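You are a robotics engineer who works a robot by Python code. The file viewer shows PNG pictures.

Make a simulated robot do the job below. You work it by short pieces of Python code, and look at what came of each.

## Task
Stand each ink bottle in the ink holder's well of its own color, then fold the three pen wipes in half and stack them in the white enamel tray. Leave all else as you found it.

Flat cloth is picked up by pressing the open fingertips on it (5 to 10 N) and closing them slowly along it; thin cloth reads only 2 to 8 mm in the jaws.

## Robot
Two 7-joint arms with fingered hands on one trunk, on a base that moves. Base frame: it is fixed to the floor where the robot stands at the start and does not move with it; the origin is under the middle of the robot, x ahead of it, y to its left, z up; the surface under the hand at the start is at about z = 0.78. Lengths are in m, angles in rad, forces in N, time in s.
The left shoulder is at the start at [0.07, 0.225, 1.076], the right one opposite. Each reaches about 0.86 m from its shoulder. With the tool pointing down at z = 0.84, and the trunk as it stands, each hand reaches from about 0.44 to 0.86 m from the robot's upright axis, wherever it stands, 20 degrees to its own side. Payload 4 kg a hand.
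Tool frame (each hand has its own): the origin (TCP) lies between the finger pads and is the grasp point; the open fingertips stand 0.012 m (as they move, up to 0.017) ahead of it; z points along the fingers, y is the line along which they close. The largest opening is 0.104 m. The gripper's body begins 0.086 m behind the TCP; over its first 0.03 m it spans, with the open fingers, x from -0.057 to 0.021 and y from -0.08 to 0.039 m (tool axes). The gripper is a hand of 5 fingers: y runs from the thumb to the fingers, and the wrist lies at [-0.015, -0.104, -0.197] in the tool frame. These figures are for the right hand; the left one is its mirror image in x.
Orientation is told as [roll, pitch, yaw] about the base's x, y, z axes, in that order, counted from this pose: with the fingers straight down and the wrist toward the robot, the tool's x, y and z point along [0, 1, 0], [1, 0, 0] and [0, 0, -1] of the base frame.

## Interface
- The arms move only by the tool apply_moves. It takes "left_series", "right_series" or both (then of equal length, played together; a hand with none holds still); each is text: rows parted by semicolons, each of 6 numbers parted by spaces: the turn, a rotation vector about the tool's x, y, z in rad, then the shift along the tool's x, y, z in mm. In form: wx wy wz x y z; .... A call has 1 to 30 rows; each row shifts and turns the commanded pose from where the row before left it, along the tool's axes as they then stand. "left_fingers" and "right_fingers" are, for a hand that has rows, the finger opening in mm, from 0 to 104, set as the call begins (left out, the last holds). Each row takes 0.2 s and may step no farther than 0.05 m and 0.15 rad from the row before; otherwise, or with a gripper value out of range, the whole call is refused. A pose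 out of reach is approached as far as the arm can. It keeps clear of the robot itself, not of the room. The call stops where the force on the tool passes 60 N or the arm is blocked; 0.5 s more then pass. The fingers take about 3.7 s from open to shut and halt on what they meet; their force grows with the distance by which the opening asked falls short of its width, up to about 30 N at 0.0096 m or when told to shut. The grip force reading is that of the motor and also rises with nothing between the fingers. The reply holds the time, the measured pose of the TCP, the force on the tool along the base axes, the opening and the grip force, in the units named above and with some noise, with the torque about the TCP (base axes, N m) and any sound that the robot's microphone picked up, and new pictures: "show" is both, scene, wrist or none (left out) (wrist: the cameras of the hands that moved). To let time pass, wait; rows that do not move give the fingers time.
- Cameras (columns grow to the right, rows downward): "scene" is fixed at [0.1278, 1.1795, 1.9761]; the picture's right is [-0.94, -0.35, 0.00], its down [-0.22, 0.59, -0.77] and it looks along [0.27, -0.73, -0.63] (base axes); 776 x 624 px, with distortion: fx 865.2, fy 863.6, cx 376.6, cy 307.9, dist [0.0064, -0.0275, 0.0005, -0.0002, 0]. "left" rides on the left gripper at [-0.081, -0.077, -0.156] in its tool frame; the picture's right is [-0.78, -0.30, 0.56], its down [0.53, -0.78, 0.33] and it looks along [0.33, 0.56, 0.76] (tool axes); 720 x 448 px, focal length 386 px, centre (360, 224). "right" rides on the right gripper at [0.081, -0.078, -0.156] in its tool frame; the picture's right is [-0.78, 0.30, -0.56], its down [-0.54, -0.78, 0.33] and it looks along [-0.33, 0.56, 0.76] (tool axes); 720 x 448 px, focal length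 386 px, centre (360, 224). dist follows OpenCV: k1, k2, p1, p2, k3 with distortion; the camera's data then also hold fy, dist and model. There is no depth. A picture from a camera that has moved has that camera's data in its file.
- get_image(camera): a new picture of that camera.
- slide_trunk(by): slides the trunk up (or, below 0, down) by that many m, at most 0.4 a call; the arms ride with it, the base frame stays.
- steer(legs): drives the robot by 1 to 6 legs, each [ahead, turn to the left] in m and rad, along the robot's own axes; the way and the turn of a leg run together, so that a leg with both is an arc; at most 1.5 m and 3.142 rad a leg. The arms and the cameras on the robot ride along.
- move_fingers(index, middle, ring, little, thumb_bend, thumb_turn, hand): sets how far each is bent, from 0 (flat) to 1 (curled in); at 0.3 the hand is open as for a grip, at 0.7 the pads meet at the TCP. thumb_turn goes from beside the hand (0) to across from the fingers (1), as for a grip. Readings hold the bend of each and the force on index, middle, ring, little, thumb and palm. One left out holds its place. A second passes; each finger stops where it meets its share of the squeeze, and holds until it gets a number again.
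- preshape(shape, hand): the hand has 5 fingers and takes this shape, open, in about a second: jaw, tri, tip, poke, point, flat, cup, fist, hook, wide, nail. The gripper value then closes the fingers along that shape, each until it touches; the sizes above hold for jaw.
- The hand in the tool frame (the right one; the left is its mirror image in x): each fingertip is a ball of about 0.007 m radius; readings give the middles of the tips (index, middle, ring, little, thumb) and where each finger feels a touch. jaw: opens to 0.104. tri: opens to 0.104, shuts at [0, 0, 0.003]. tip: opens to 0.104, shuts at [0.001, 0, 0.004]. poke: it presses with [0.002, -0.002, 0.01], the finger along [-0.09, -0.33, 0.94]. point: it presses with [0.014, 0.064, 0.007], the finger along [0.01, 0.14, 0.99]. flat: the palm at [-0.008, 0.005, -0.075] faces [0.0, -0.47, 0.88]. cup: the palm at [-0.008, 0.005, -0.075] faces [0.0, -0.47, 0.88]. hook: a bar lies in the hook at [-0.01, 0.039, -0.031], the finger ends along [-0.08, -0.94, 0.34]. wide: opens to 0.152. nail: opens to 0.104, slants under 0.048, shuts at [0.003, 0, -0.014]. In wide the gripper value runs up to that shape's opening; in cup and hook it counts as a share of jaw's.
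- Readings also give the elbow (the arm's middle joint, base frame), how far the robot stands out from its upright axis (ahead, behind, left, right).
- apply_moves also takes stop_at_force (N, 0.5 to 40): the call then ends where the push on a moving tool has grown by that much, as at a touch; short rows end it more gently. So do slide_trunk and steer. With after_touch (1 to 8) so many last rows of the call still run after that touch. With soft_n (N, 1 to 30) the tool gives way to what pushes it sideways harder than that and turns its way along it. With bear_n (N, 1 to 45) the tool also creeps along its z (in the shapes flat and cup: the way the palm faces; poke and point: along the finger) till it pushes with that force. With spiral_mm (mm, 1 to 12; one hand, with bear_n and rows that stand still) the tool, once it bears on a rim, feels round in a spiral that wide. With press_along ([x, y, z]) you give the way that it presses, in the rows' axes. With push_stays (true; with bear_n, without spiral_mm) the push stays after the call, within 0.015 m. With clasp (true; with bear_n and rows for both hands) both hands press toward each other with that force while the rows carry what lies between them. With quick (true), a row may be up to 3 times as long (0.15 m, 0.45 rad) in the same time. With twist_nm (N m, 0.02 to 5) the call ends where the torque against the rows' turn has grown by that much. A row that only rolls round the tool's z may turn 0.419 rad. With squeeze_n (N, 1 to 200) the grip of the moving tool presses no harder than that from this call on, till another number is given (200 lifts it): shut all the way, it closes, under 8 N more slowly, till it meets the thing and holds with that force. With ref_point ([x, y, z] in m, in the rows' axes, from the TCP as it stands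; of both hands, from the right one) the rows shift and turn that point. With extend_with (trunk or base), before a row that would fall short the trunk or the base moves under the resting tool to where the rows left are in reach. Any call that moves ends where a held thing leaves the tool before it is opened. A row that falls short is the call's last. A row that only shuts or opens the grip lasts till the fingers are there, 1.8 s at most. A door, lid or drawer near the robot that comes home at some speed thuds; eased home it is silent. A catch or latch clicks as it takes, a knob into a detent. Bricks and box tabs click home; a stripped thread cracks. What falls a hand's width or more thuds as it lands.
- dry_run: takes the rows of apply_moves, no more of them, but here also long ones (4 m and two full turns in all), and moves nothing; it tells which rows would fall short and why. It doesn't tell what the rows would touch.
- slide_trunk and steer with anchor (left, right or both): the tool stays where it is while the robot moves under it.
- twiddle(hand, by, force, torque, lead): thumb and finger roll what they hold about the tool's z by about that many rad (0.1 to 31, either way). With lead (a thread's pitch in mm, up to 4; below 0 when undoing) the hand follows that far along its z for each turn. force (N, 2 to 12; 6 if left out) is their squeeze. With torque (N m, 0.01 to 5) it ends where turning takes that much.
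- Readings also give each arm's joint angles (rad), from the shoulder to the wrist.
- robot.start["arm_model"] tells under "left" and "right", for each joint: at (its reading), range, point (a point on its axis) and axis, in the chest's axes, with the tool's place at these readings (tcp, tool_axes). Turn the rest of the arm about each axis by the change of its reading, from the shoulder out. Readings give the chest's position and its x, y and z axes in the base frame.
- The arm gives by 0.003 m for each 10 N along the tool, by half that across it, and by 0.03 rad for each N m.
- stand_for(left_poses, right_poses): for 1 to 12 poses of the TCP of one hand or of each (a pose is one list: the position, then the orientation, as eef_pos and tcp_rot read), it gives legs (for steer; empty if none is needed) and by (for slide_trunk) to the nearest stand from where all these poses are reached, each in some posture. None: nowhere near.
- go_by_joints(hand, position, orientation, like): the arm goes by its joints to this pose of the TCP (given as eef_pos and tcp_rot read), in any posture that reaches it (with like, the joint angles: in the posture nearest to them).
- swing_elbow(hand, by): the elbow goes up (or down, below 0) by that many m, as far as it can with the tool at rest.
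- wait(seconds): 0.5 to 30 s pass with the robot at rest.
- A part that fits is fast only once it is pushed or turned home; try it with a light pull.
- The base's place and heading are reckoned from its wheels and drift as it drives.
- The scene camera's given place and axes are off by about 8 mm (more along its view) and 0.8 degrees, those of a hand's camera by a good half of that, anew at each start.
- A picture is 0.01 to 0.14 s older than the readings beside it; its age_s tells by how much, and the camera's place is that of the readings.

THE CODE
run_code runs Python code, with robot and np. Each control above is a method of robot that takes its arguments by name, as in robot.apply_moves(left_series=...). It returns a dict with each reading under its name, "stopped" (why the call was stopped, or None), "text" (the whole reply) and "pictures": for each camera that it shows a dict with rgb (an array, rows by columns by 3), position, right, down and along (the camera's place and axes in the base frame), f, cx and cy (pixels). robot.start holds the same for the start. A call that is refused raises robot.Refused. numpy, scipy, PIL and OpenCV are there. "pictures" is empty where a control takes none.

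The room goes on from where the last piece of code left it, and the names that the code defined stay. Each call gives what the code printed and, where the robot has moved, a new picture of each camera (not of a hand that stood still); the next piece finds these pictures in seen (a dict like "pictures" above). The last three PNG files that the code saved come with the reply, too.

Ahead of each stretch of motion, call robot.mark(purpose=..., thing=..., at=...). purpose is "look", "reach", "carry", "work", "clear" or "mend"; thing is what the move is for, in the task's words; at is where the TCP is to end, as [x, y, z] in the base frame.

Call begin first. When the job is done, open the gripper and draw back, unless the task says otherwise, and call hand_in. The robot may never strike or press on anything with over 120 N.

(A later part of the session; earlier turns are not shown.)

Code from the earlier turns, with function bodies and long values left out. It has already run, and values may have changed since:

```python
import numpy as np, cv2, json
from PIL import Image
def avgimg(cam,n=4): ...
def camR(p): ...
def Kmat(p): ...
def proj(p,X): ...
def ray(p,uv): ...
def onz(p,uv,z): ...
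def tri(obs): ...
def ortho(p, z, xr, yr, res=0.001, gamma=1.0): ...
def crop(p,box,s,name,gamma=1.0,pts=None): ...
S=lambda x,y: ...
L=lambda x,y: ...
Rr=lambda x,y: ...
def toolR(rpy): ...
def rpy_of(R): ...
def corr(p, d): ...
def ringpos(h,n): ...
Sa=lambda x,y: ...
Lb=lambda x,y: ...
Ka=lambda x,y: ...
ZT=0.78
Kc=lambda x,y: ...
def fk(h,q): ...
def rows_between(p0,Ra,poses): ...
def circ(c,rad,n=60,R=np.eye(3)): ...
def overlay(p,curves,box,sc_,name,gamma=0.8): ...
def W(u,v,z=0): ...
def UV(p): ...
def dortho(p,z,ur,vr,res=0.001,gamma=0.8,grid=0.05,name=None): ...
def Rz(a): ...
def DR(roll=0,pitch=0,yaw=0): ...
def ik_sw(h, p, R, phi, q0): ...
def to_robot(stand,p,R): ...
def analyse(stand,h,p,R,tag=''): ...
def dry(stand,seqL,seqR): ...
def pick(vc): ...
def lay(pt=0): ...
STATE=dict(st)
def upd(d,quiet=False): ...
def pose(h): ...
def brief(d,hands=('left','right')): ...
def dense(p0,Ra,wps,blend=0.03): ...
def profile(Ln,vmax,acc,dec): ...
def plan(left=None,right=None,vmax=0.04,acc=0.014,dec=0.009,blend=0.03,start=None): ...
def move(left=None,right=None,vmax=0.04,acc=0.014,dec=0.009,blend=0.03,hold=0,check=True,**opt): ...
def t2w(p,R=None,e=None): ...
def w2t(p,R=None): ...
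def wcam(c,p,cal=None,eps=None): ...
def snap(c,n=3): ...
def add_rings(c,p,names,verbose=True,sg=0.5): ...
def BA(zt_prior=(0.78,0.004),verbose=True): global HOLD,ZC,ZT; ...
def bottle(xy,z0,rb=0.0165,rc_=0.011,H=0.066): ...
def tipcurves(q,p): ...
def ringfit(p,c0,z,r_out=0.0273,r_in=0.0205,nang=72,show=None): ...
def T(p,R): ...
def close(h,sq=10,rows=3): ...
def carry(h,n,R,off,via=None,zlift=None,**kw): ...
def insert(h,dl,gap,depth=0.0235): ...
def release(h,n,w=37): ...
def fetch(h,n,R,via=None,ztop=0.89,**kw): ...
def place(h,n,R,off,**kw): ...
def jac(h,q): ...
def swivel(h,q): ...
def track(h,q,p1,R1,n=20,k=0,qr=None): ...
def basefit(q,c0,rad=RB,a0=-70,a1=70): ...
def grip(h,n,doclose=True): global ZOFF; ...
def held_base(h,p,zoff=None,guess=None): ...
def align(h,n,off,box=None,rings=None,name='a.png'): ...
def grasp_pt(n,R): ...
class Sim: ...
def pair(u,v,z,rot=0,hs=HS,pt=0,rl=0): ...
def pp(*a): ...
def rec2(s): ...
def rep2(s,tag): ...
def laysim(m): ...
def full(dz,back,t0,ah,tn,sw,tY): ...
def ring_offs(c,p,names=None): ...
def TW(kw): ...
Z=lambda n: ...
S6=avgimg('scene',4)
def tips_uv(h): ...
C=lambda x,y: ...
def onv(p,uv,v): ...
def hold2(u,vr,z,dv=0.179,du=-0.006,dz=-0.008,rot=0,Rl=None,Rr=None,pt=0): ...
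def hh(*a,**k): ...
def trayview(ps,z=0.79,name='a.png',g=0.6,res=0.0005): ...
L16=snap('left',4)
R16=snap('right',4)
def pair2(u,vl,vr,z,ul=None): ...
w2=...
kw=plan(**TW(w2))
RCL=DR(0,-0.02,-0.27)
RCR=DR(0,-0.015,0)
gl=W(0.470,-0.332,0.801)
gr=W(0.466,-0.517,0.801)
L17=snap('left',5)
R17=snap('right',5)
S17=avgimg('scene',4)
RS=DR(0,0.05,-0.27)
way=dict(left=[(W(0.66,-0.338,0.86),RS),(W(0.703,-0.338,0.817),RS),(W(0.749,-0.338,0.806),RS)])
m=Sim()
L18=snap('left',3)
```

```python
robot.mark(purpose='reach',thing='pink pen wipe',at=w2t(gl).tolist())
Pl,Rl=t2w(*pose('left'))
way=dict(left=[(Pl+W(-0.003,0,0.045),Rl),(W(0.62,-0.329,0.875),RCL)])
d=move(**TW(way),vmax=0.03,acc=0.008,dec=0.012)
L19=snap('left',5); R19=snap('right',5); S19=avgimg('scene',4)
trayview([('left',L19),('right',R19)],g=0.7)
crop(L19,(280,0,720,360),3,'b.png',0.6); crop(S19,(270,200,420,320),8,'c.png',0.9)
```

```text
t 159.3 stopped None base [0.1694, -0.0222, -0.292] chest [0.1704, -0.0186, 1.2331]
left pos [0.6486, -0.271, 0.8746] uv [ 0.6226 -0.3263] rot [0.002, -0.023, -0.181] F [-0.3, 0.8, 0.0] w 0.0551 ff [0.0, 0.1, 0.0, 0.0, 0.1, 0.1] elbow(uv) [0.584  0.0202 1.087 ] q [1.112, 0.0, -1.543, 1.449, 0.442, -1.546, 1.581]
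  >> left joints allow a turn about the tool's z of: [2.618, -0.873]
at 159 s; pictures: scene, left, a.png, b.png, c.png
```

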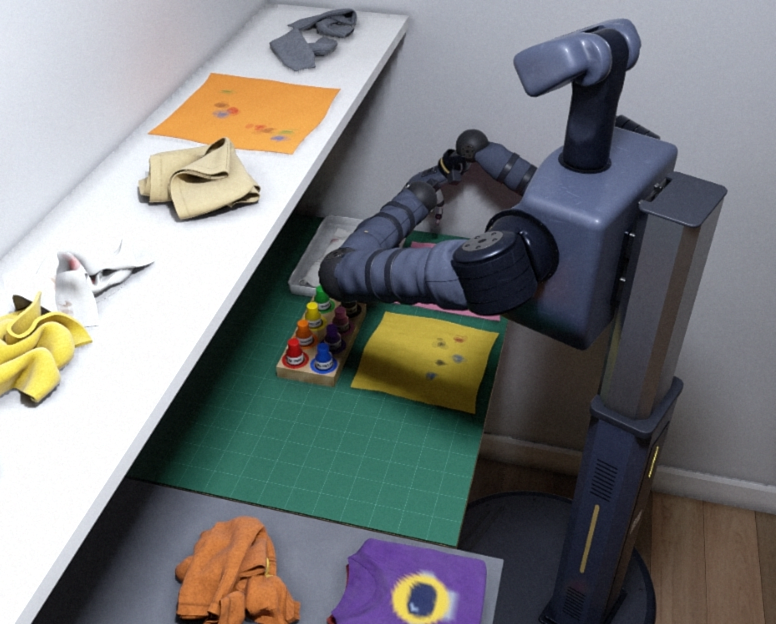

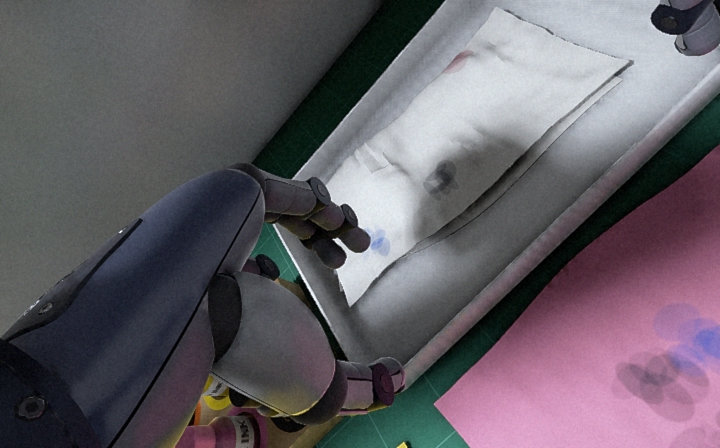

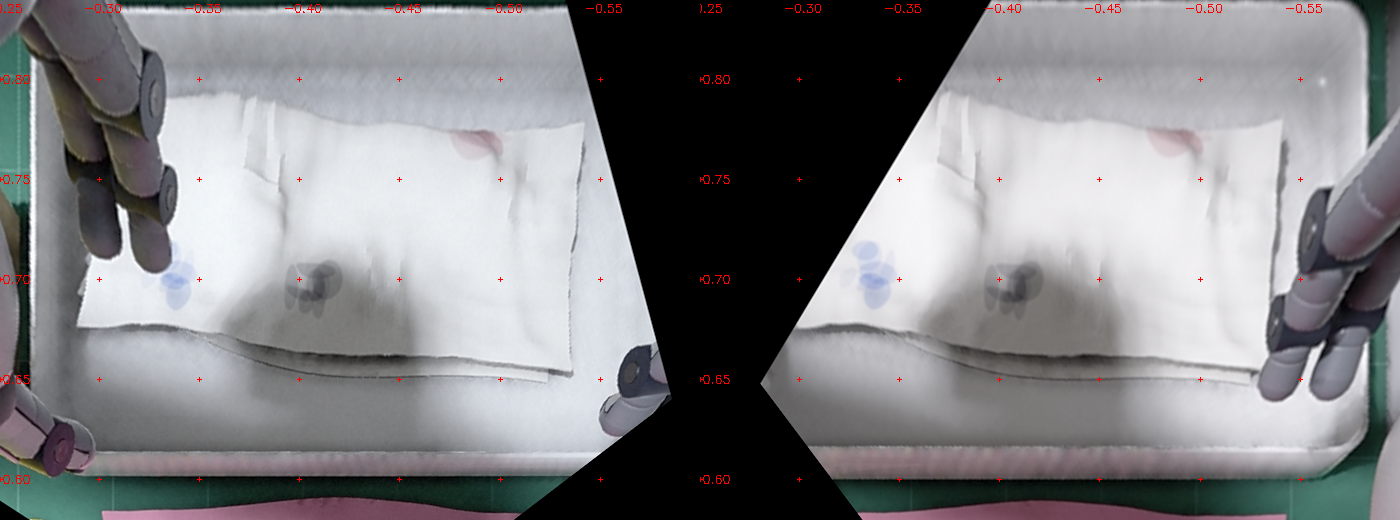

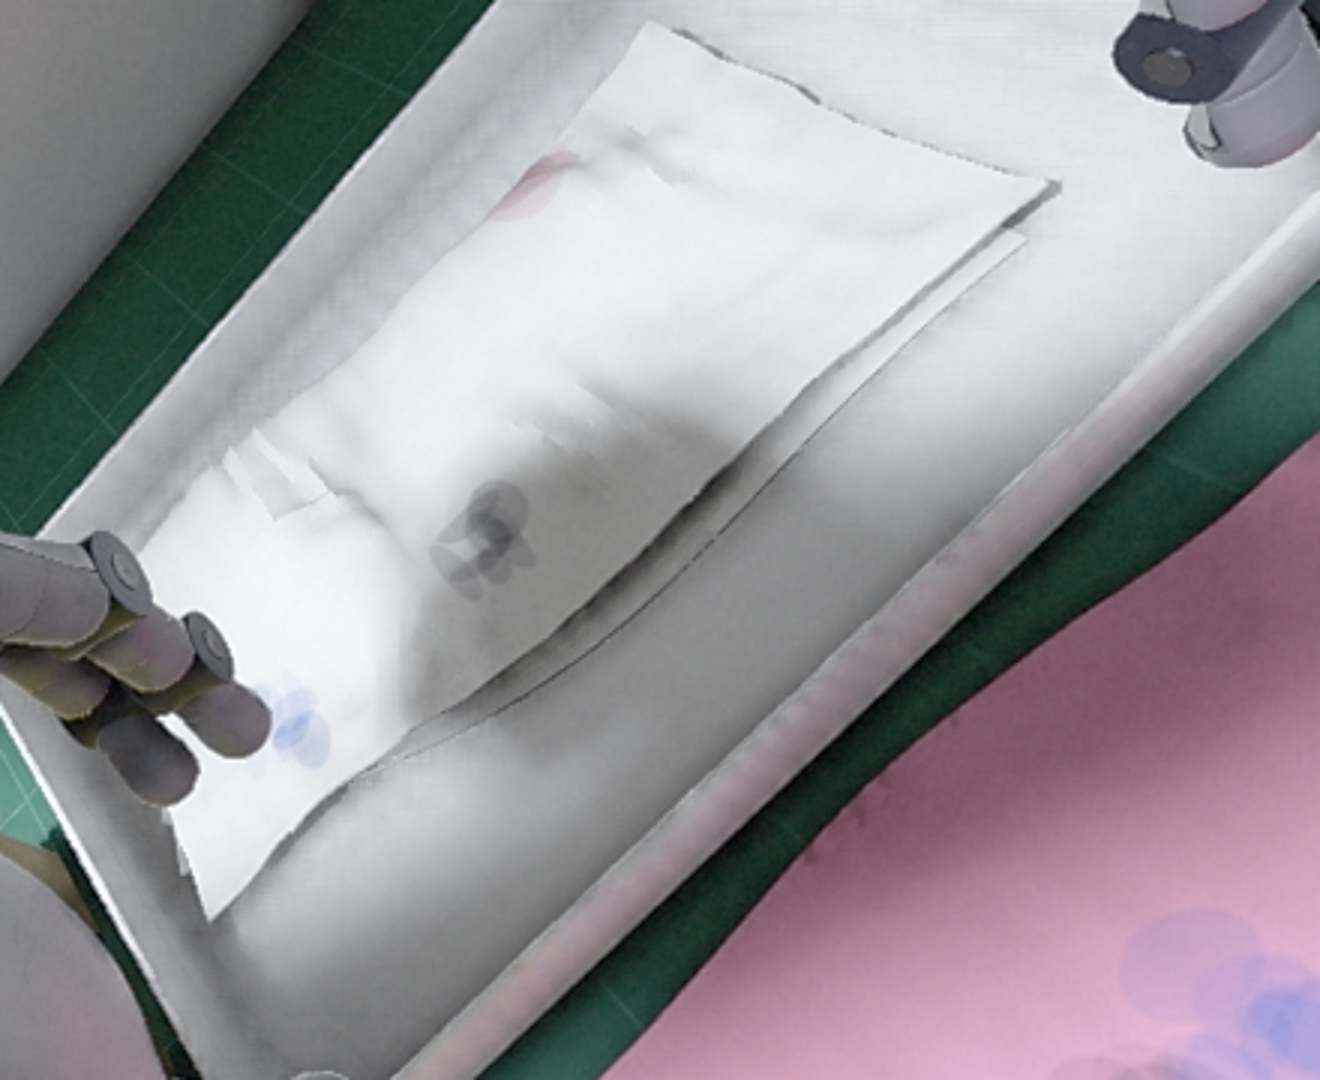

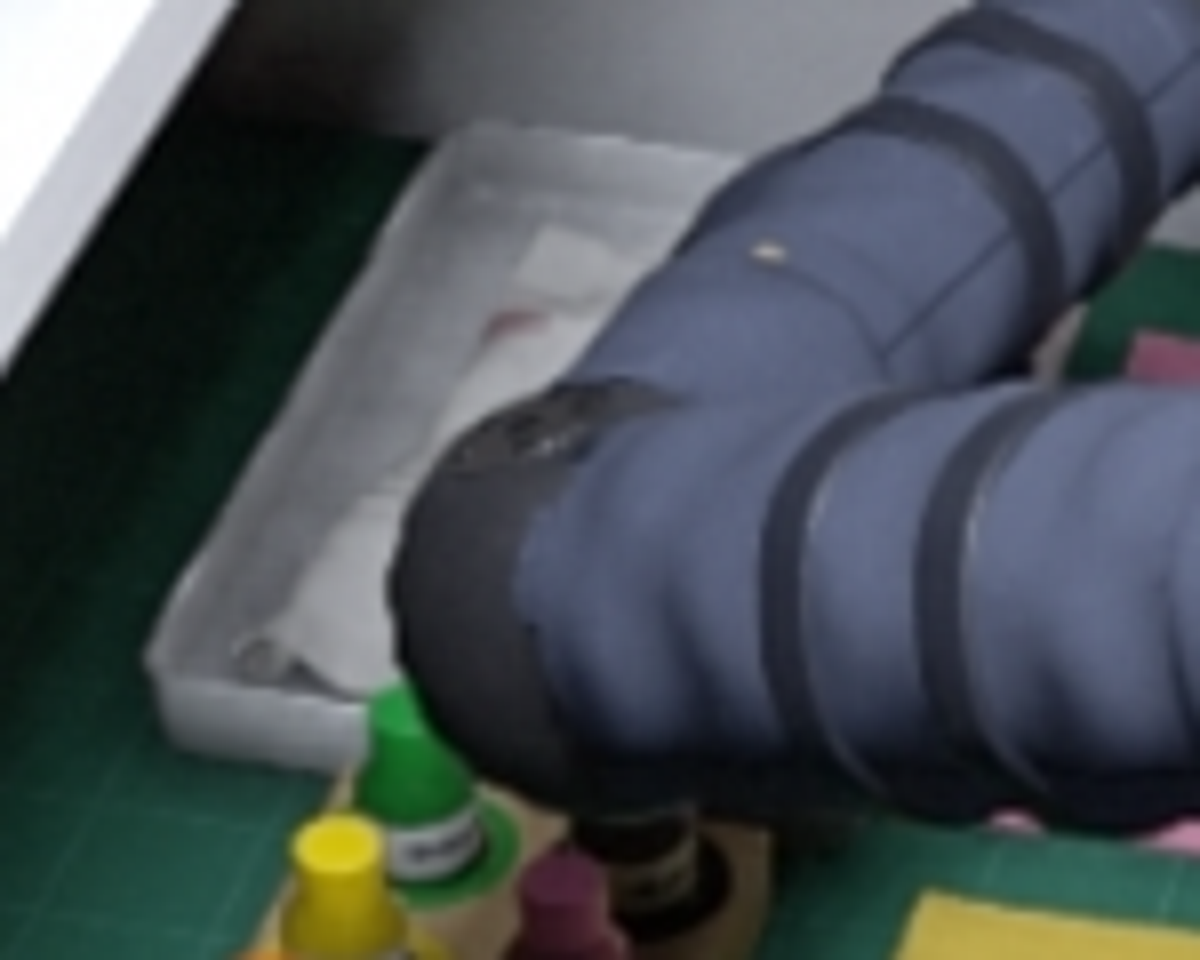

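```python
way=dict(left=[(gl+W(0.012,0,0.045),RCL),(gl,RCL)],right=[(gr+W(0.012,0,0.045),RCR),(gr,RCR)])
# aim 2-3 mm back, as the arms have been ending that far ahead and to the left of their aim
bias=W(-0.001,-0.001,0)
way={h:[(p+bias,R) for p,R in w] for h,w in way.items()}
m=Sim(); m.go(**way,tag='pink')
d=move(**TW(way),vmax=0.03,acc=0.012,dec=0.007)
robot.mark(purpose='work',thing='pink pen wipe',at=w2t(W(0.45,-0.517,0.793)).tolist())
d=upd(robot.apply_moves(left_series=Z(6),right_series=Z(6),bear_n=8)); brief(d)
for h in('left','right'): P,R=t2w(*pose(h)); print(h,UV(P),tips_uv(h)[[0,1,4]].tolist())
L20=snap('left',3); R20=snap('right',3)
im=[dortho(wcam(c,p),ZT+0.001,(0.30,0.64),(-0.60,-0.26),0.0005,gamma=0.7) for c,p in(('left',L20),('right',R20))]
Image.fromarray(np.hstack(im)).save('a.png')
```

```text
pink           l mg 0.22(j2) sw 64 shelf 0.16 low 0.98 d 0.48-0.502 || r mg 0.59(j4) sw 43 shelf 0.23 low 0.91 d 0.40-0.427 elbow-wall 0.080
t 161.7 stopped None base [0.1694, -0.0222, -0.292] chest [0.1703, -0.0184, 1.2324]
left pos [0.4977, -0.2879, 0.8018] uv [ 0.4708 -0.3301] rot [-0.002, -0.014, -0.183] F [0.9, 1.0, -0.1] w 0.0551 ff [0.0, 0.0, 0.0, 0.1, 0.1, 0.0] elbow(uv) [ 0.5015 -0.0046  1.006 ] q [0.796, -0.166, -1.627, 1.487, 0.152, -1.71, 1.728]
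right pos [0.5105, -0.4726, 0.8014] uv [ 0.4675 -0.5152] rot [-0.002, -0.012, 0.094] F [0.7, -0.5, 1.0] w 0.0553 ff [0.0, 0.0, 0.1, 0.1, 0.0, 0.1] elbow(uv) [ 0.0662 -0.4374  0.961 ] q [-0.122, 0.604, 0.075, 1.876, 0.803, -1.108, -0.305]
  >> left joints allow a turn about the tool's z of: [1.571, -0.175]
  >> right joints allow a turn about the tool's z of: [1.396, -3.142]
t 163.4 stopped None base [0.1694, -0.0222, -0.292] chest [0.1694, -0.0172, 1.2324]
left pos [0.4971, -0.2881, 0.7924] uv [ 0.4702 -0.3302] rot [-0.007, -0.01, -0.183] F [0.2, 0.8, 8.4] w 0.0558 ff [0.0, 0.0, 0.0, 0.0, 0.0, 0.0] elbow(uv) [ 0.4986 -0.0033  1.003 ] q [0.782, -0.166, -1.632, 1.463, 0.143, -1.681, 1.73]
right pos [0.5109, -0.4727, 0.7919] uv [ 0.4679 -0.5153] rot [-0.005, -0.01, 0.094] F [-1.2, -1.3, 7.1] w 0.0559 ff [0.0, 0.0, 0.1, 0.0, 0.0, 0.1] elbow(uv) [ 0.0674 -0.4355  0.96  ] q [-0.12, 0.595, 0.063, 1.848, 0.796, -1.086, -0.319]
  >> left joints allow a turn about the tool's z of: [1.571, -0.175]
  >> right joints allow a turn about the tool's z of: [1.396, -3.142]
left [ 0.4677 -0.3332  0.7924] [[0.4994195541385285, -0.35192540532130917, 0.789421743509414], [0.5035939081790989, -0.33357545527901056, 0.7889811736635128], [0.43333105528061355, -0.32232824461991416, 0.789330107691243]]
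right [ 0.4652 -0.5183  0.7919] [[0.49959167290074874, -0.5093475368283256, 0.788700215396264], [0.49989728874426037, -0.5269488587192669, 0.7881902480956791], [0.42844602105848756, -0.5190523102320154, 0.788334705994471]]
at 163 s; pictures: scene, right, left, a.png
```

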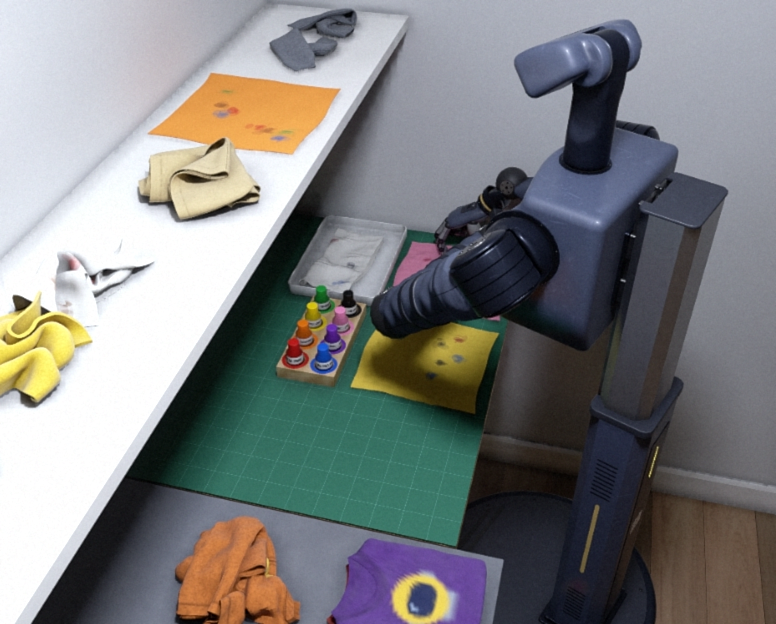

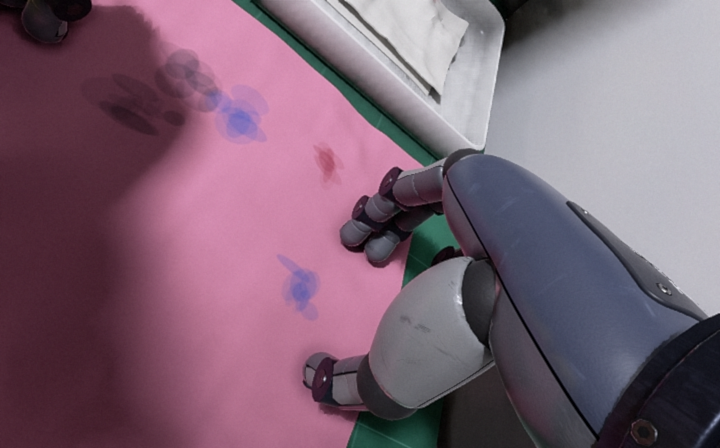

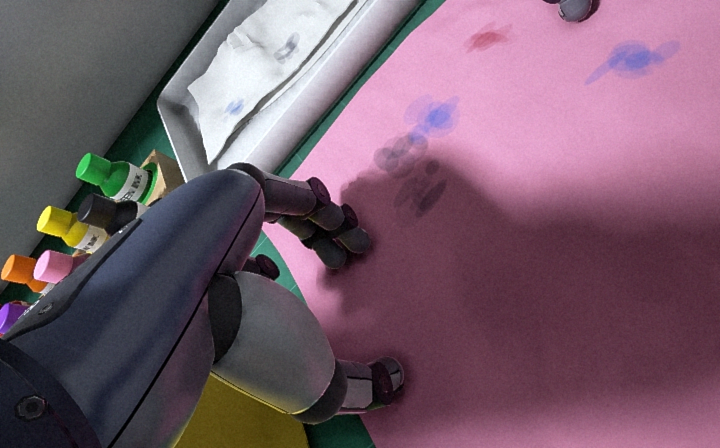

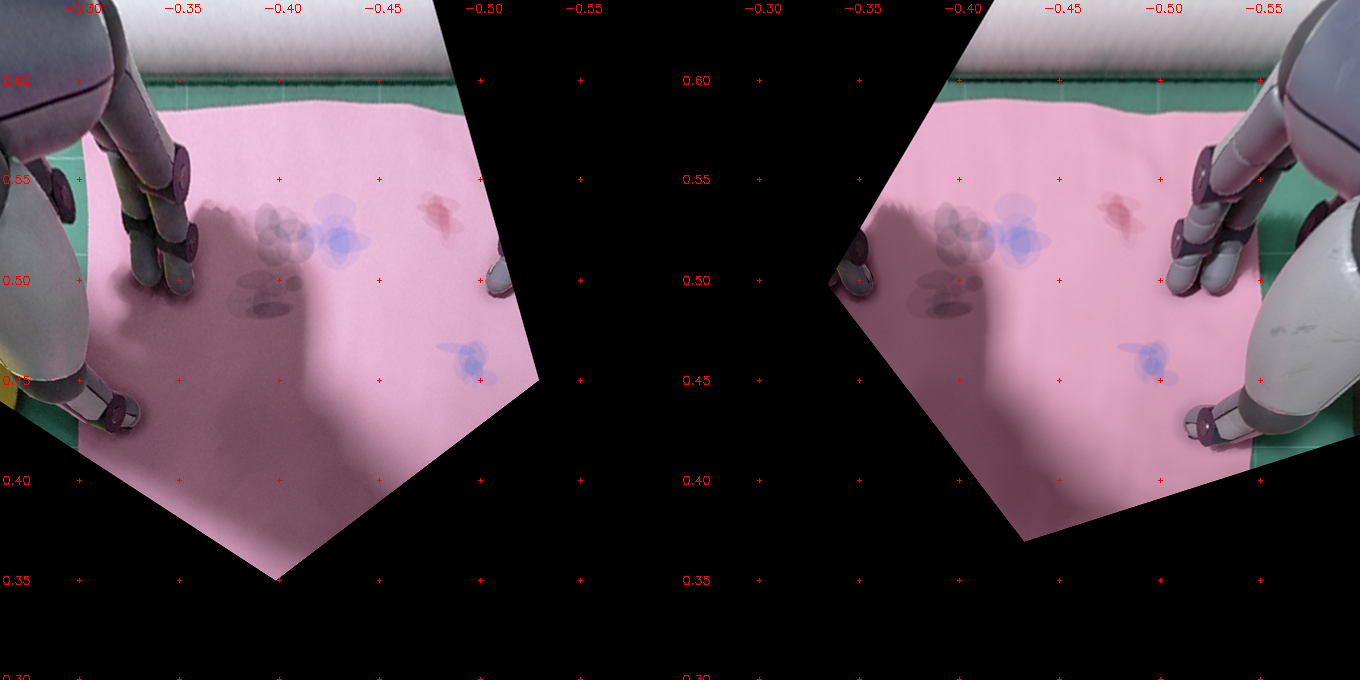

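```python
rows=';'.join(['0 0 0 0 -2.3 0.08']*9)+';'+Z(3)
d=upd(robot.apply_moves(left_series=rows,right_series=rows,left_fingers=0,right_fingers=0,squeeze_n=15)); brief(d)
for h in('left','right'): print(h,np.round(tips_uv(h)[[0,1,4]],4).tolist(),d[h+'_gripper_force'],np.array(d[h+'_fingertips'])[[0,1,4]].tolist())
L21=snap('left',2); R21=snap('right',2)
im=[dortho(wcam(c,p),ZT+0.001,(0.30,0.64),(-0.60,-0.26),0.0005,gamma=0.7) for c,p in(('left',L21),('right',R21))]
Image.fromarray(np.hstack(im)).save('a.png'); crop(L21,(240,150,520,448),3.2,'b.png',0.55); crop(R21,(200,150,480,448),3.2,'c.png',0.7)
```

```text
t 166.3 stopped None base [0.1693, -0.0222, -0.292] chest [0.1681, -0.0168, 1.2318]
left pos [0.4749, -0.2842, 0.7925] uv [ 0.4484 -0.3244] rot [-0.009, -0.012, -0.185] F [-2.8, 2.2, 9.8] w 0.0224 ff [0.0, 0.0, 0.0, 0.0, 1.4, 0.0] elbow(uv) [0.4819 0.0011 0.987 ] q [0.707, -0.173, -1.607, 1.497, 0.061, -1.73, 1.705]
right pos [0.4887, -0.4738, 0.7924] uv [ 0.4457 -0.5145] rot [-0.005, -0.012, 0.094] F [-2.1, -0.8, 10.3] w 0.0202 ff [0.0, 0.1, 0.0, 0.0, 1.9, 0.0] elbow(uv) [ 0.0466 -0.4327  0.964 ] q [-0.199, 0.613, 0.108, 1.894, 0.822, -1.07, -0.33]
  >> left joints allow a turn about the tool's z of: [1.745, 0.0]
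  >> right joints allow a turn about the tool's z of: [1.396, -3.142]
left [[0.4672, -0.3426, 0.7891], [0.4672, -0.3252, 0.7892], [0.433, -0.323, 0.7895]] 10.5 [[-0.0089, 0.0245, 0.0038], [0.0079, 0.0198, 0.0035], [0.0008, -0.0137, 0.0028]]
right [[0.4661, -0.5083, 0.7878], [0.459, -0.5256, 0.788], [0.428, -0.5179, 0.7891]] 5.3 [[0.0091, 0.0231, 0.0048], [-0.0082, 0.0159, 0.0046], [-0.0003, -0.015, 0.0031]]
at 166 s; pictures: scene, right, left, a.png, b.png, c.png
```

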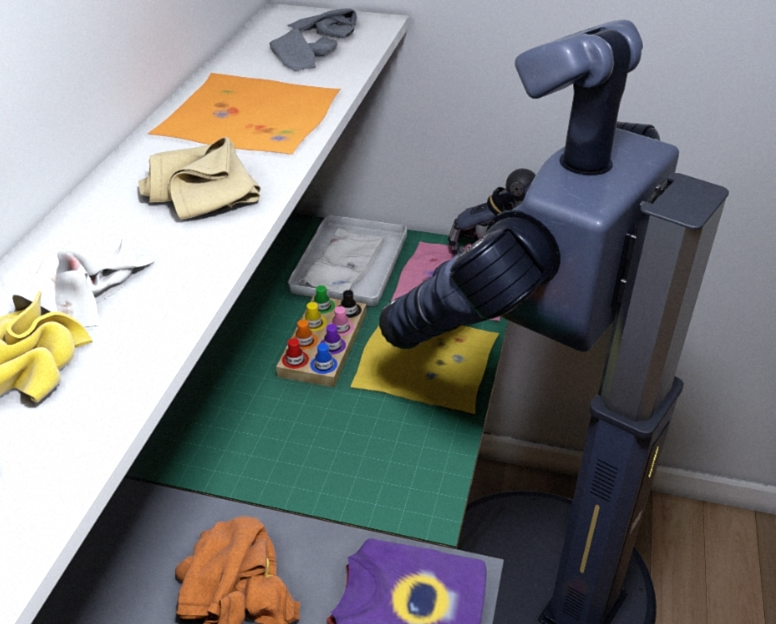

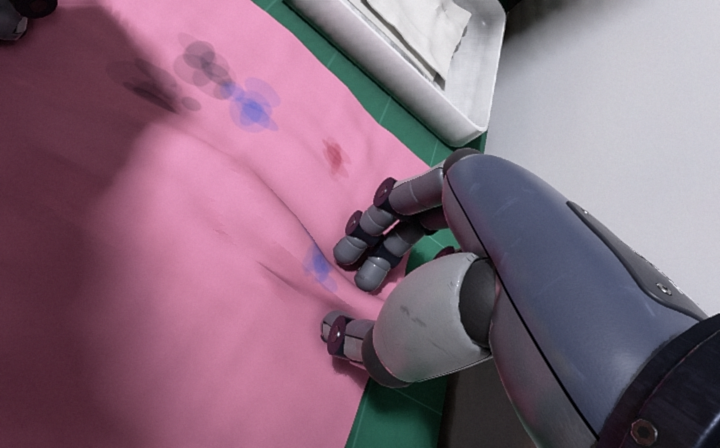

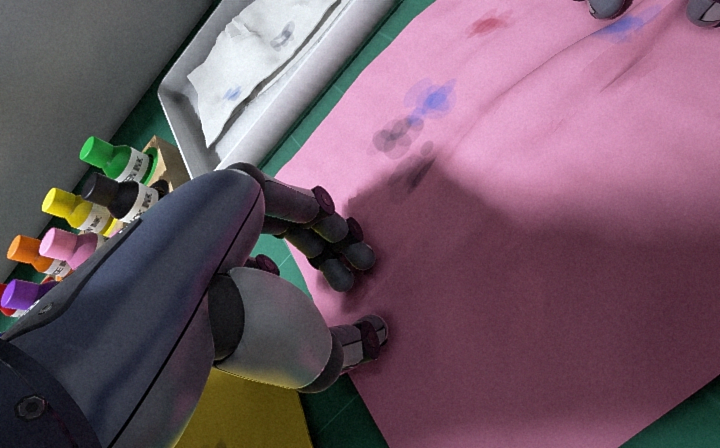

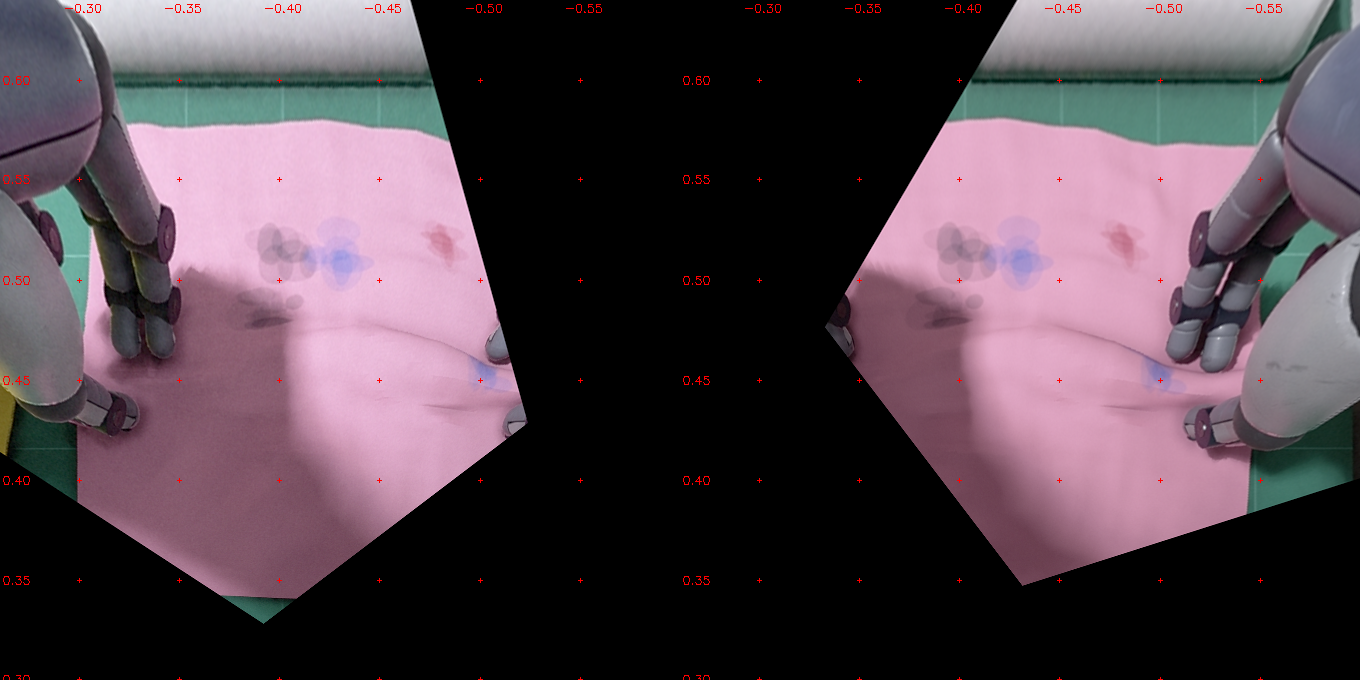

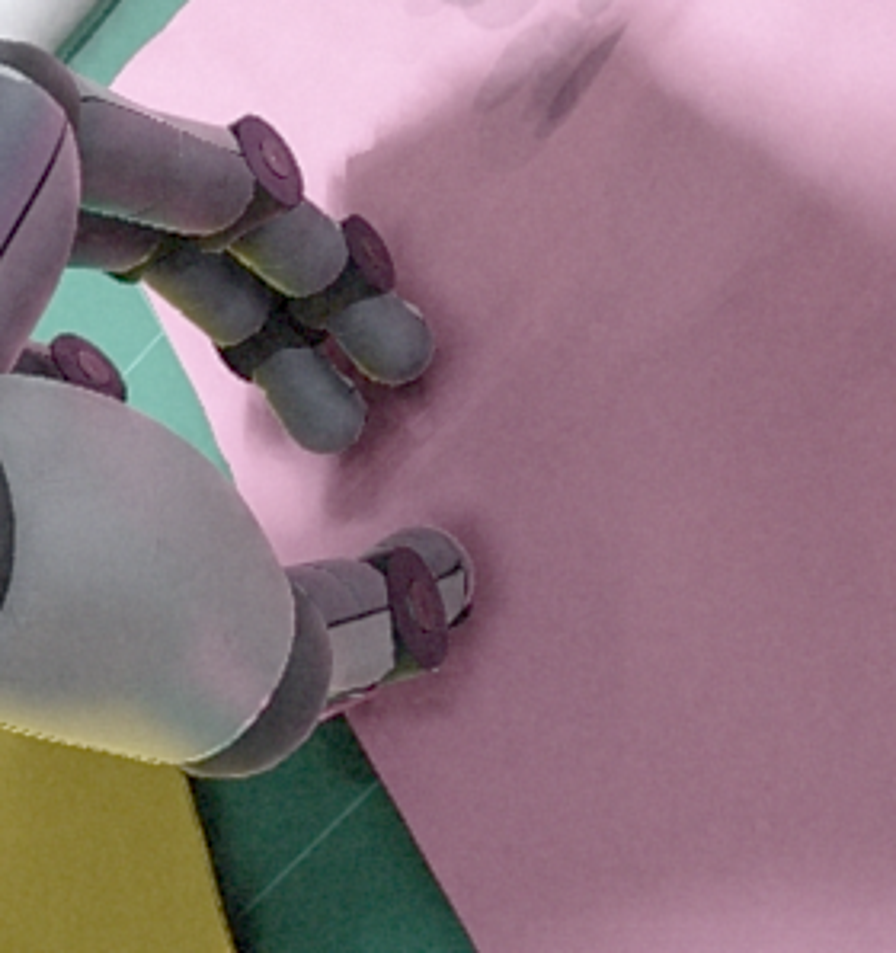

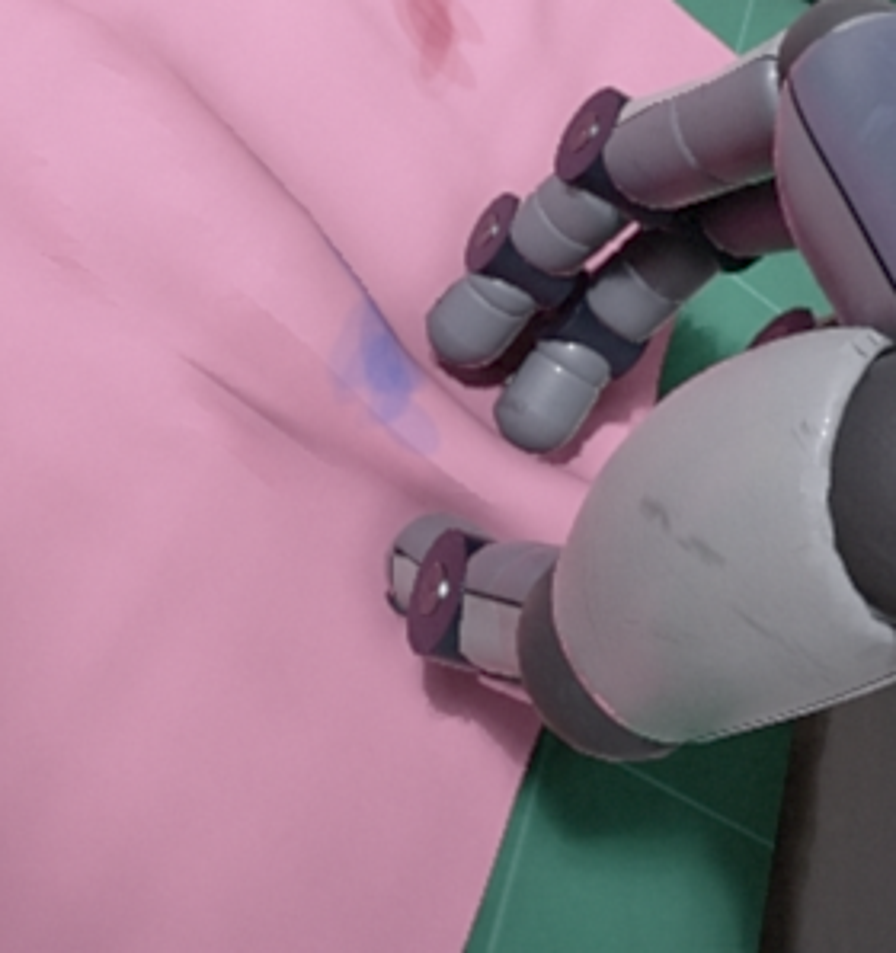

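```python
rows='0 0 0 0 1 -0.8;'+';'.join(['0 0 0 0 1 0']*3)+';'+Z(4)
d=upd(robot.apply_moves(left_series=rows,right_series=rows,left_fingers=0,right_fingers=0,squeeze_n=22)); brief(d)
def report():
    for h in('left','right'): print(h,np.round(tips_uv(h)[[0,1,4]],4).tolist(),STATE[h+'_gripper_force'],np.array(STATE[h+'_fingertips'])[[0,1,4]].tolist())
report()
def pinchview(vr=(-0.60,-0.26)):
    global Lp,Rp
    Lp=snap('left',2); Rp=snap('right',2)
    im=[dortho(wcam(c,p),ZT+0.001,(0.30,0.64),vr,0.0005,gamma=0.7) for c,p in(('left',Lp),('right',Rp))]
    Image.fromarray(np.hstack(im)).save('a.png'); crop(Lp,(240,150,520,448),3.2,'b.png',0.55); crop(Rp,(200,150,480,448),3.2,'c.png',0.7)
pinchview()
```

```text
t 167.7 stopped stopped in row 3 (left hand): the held thing left the tool; the commanded pose is now the measured one base [0.1694, -0.0222, -0.292] chest [0.1701, -0.0176, 1.2317]
left pos [0.48, -0.2852, 0.7929] uv [ 0.4534 -0.3258] rot [-0.009, -0.023, -0.182] F [1.4, 1.3, 3.1] w 0.0 ff [0.1, 0.0, 0.1, 0.1, 0.0, 0.1] elbow(uv) [0.4829 0.001  0.987 ] q [0.71, -0.173, -1.607, 1.494, 0.052, -1.73, 1.705]
right pos [0.4919, -0.4731, 0.7908] uv [ 0.4489 -0.5141] rot [-0.002, -0.014, 0.094] F [-1.0, 0.5, 3.9] w 0.0097 ff [0.0, 0.0, 0.1, 0.1, 0.0, 0.0] elbow(uv) [ 0.0476 -0.4328  0.964 ] q [-0.195, 0.611, 0.105, 1.89, 0.826, -1.065, -0.332]
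  >> left joints allow a turn about the tool's z of: [1.745, 0.0]
  >> right joints allow a turn about the tool's z of: [1.396, -3.142]
  >> stopped in row 3 (left hand): the held thing left the tool; the commanded pose is now the measured one
left [[0.4573, -0.3403, 0.7891], [0.4588, -0.3224, 0.7881], [0.4496, -0.3284, 0.7899]] 0.1 [[-0.0093, 0.0091, 0.0041], [0.0083, 0.0057, 0.0049], [0.0001, -0.0015, 0.003]]
right [[0.4599, -0.5085, 0.7884], [0.4535, -0.5275, 0.7886], [0.4455, -0.5133, 0.792]] 21.7 [[0.0085, 0.0137, 0.0026], [-0.0105, 0.0072, 0.0023], [0.0038, -0.0007, -0.0012]]
at 168 s; pictures: scene, right, left, a.png, b.png, c.png
```

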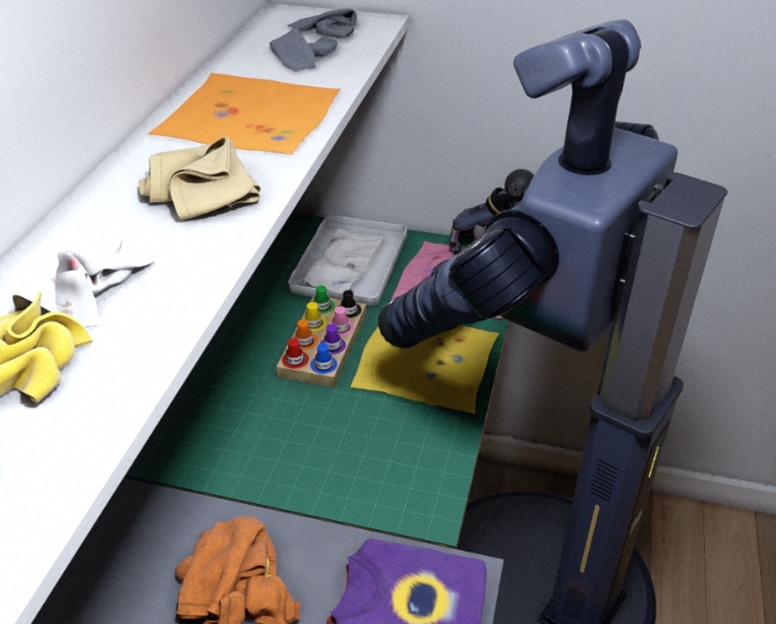

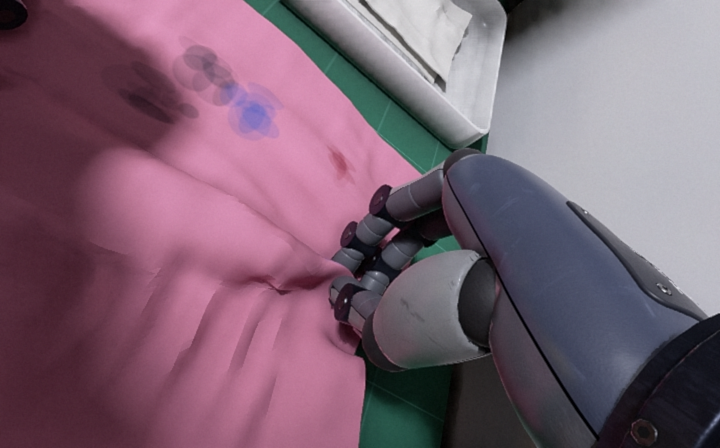

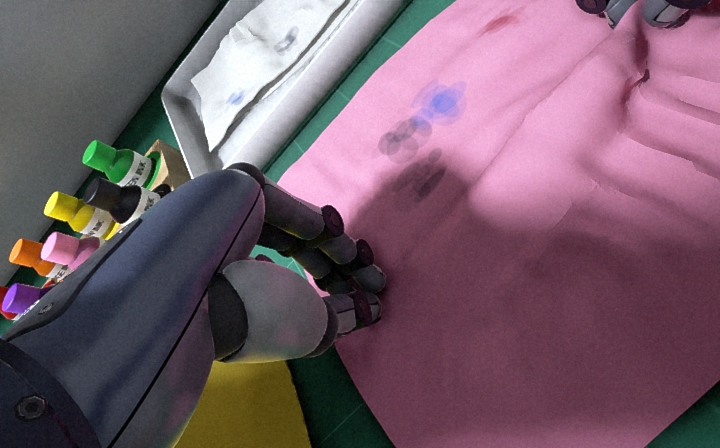

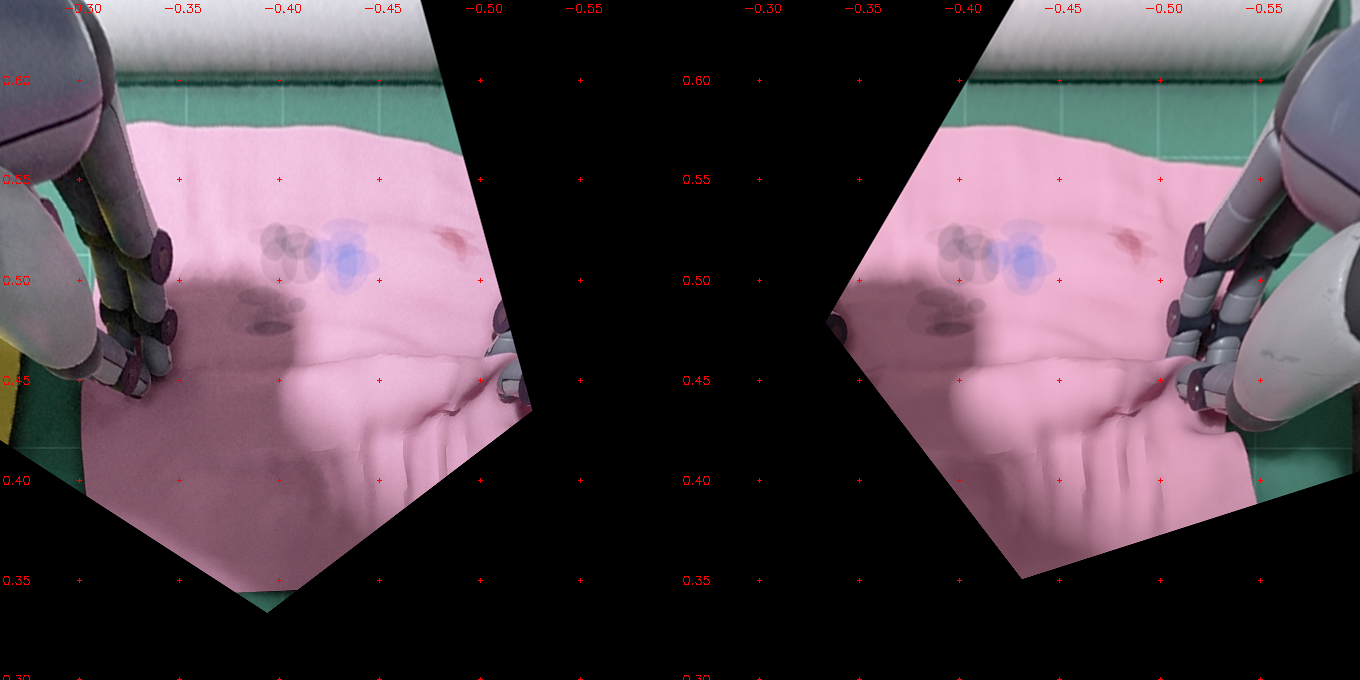

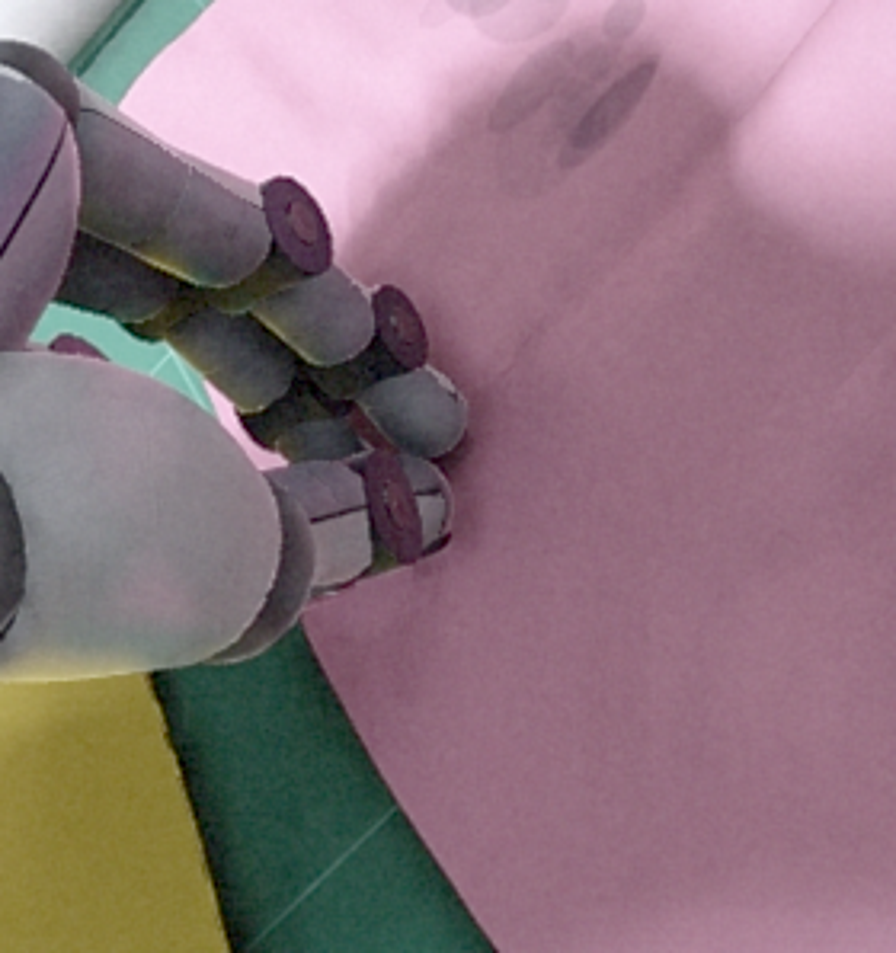

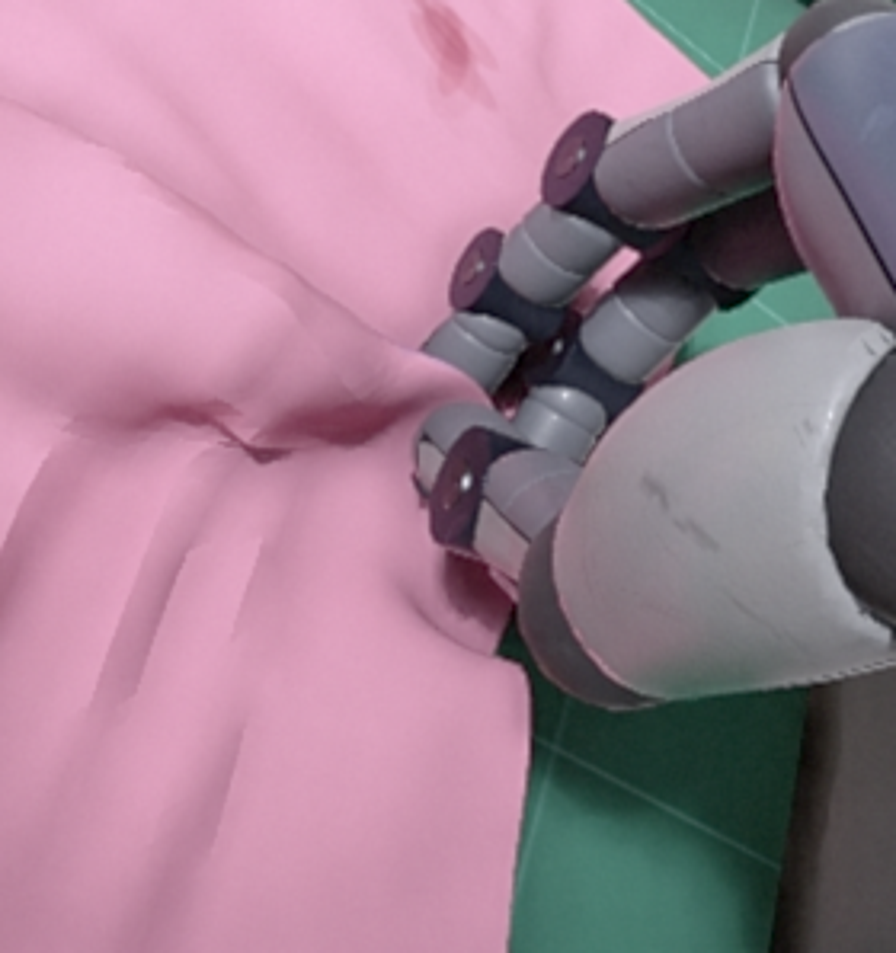

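```python
robot.mark(purpose='mend',thing='pink pen wipe',at=w2t(W(0.455,-0.335,0.80)).tolist())
Pl,Rl=t2w(*pose('left')); Pr,Rr_=t2w(*pose('right'))
d=move(left=[T(Pl+W(0.004,0,0.012),Rl),T(Pl+W(0.006,-0.004,0.035),Rl)],right=[T(Pr+W(0,0,0.02),Rr_),T(Pr+W(0.003,0.006,0.065),Rr_)],vmax=0.012,acc=0.006,dec=0.006)
d=upd(robot.apply_moves(left_series=Z(1),left_fingers=50))
report(); pinchview()
```

```text
t 169.8 stopped None base [0.1694, -0.0222, -0.292] chest [0.1704, -0.0186, 1.2317]
left pos [0.4859, -0.2889, 0.8263] uv [ 0.459 -0.33 ] rot [-0.007, -0.019, -0.183] F [-1.9, 0.8, -0.6] w 0.0 ff [0.0, 0.0, 0.1, 0.0, 0.0, 0.0] elbow(uv) [ 0.4895 -0.0045  0.996 ] q [0.745, -0.18, -1.555, 1.553, 0.08, -1.796, 1.662]
right pos [0.495, -0.4673, 0.8547] uv [ 0.4525 -0.5085] rot [-0.002, -0.012, 0.094] F [-0.6, -0.2, 0.7] w 0.0044 ff [0.0, 0.0, 0.0, 0.0, 0.1, 0.0] elbow(uv) [ 0.0528 -0.4533  0.976 ] q [-0.157, 0.674, 0.145, 2.039, 0.85, -1.216, -0.204]
  >> left joints allow a turn about the tool's z of: [3.142, 0.0]
  >> right joints allow a turn about the tool's z of: [1.745, -3.316]
left [[0.4849, -0.3498, 0.8224], [0.4899, -0.3339, 0.823], [0.4247, -0.3243, 0.822]] 0.0 [[-0.0084, 0.0317, 0.0045], [0.0082, 0.0323, 0.0038], [0.0, -0.0331, 0.0036]]
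right [[0.4643, -0.5033, 0.8506], [0.4534, -0.5222, 0.852], [0.4513, -0.5079, 0.8538]] 21.7 [[0.0083, 0.0146, 0.0039], [-0.0106, 0.0036, 0.0024], [0.0037, 0.0016, 0.0005]]
at 171 s; pictures: scene, right, left, a.png, b.png, c.png
```

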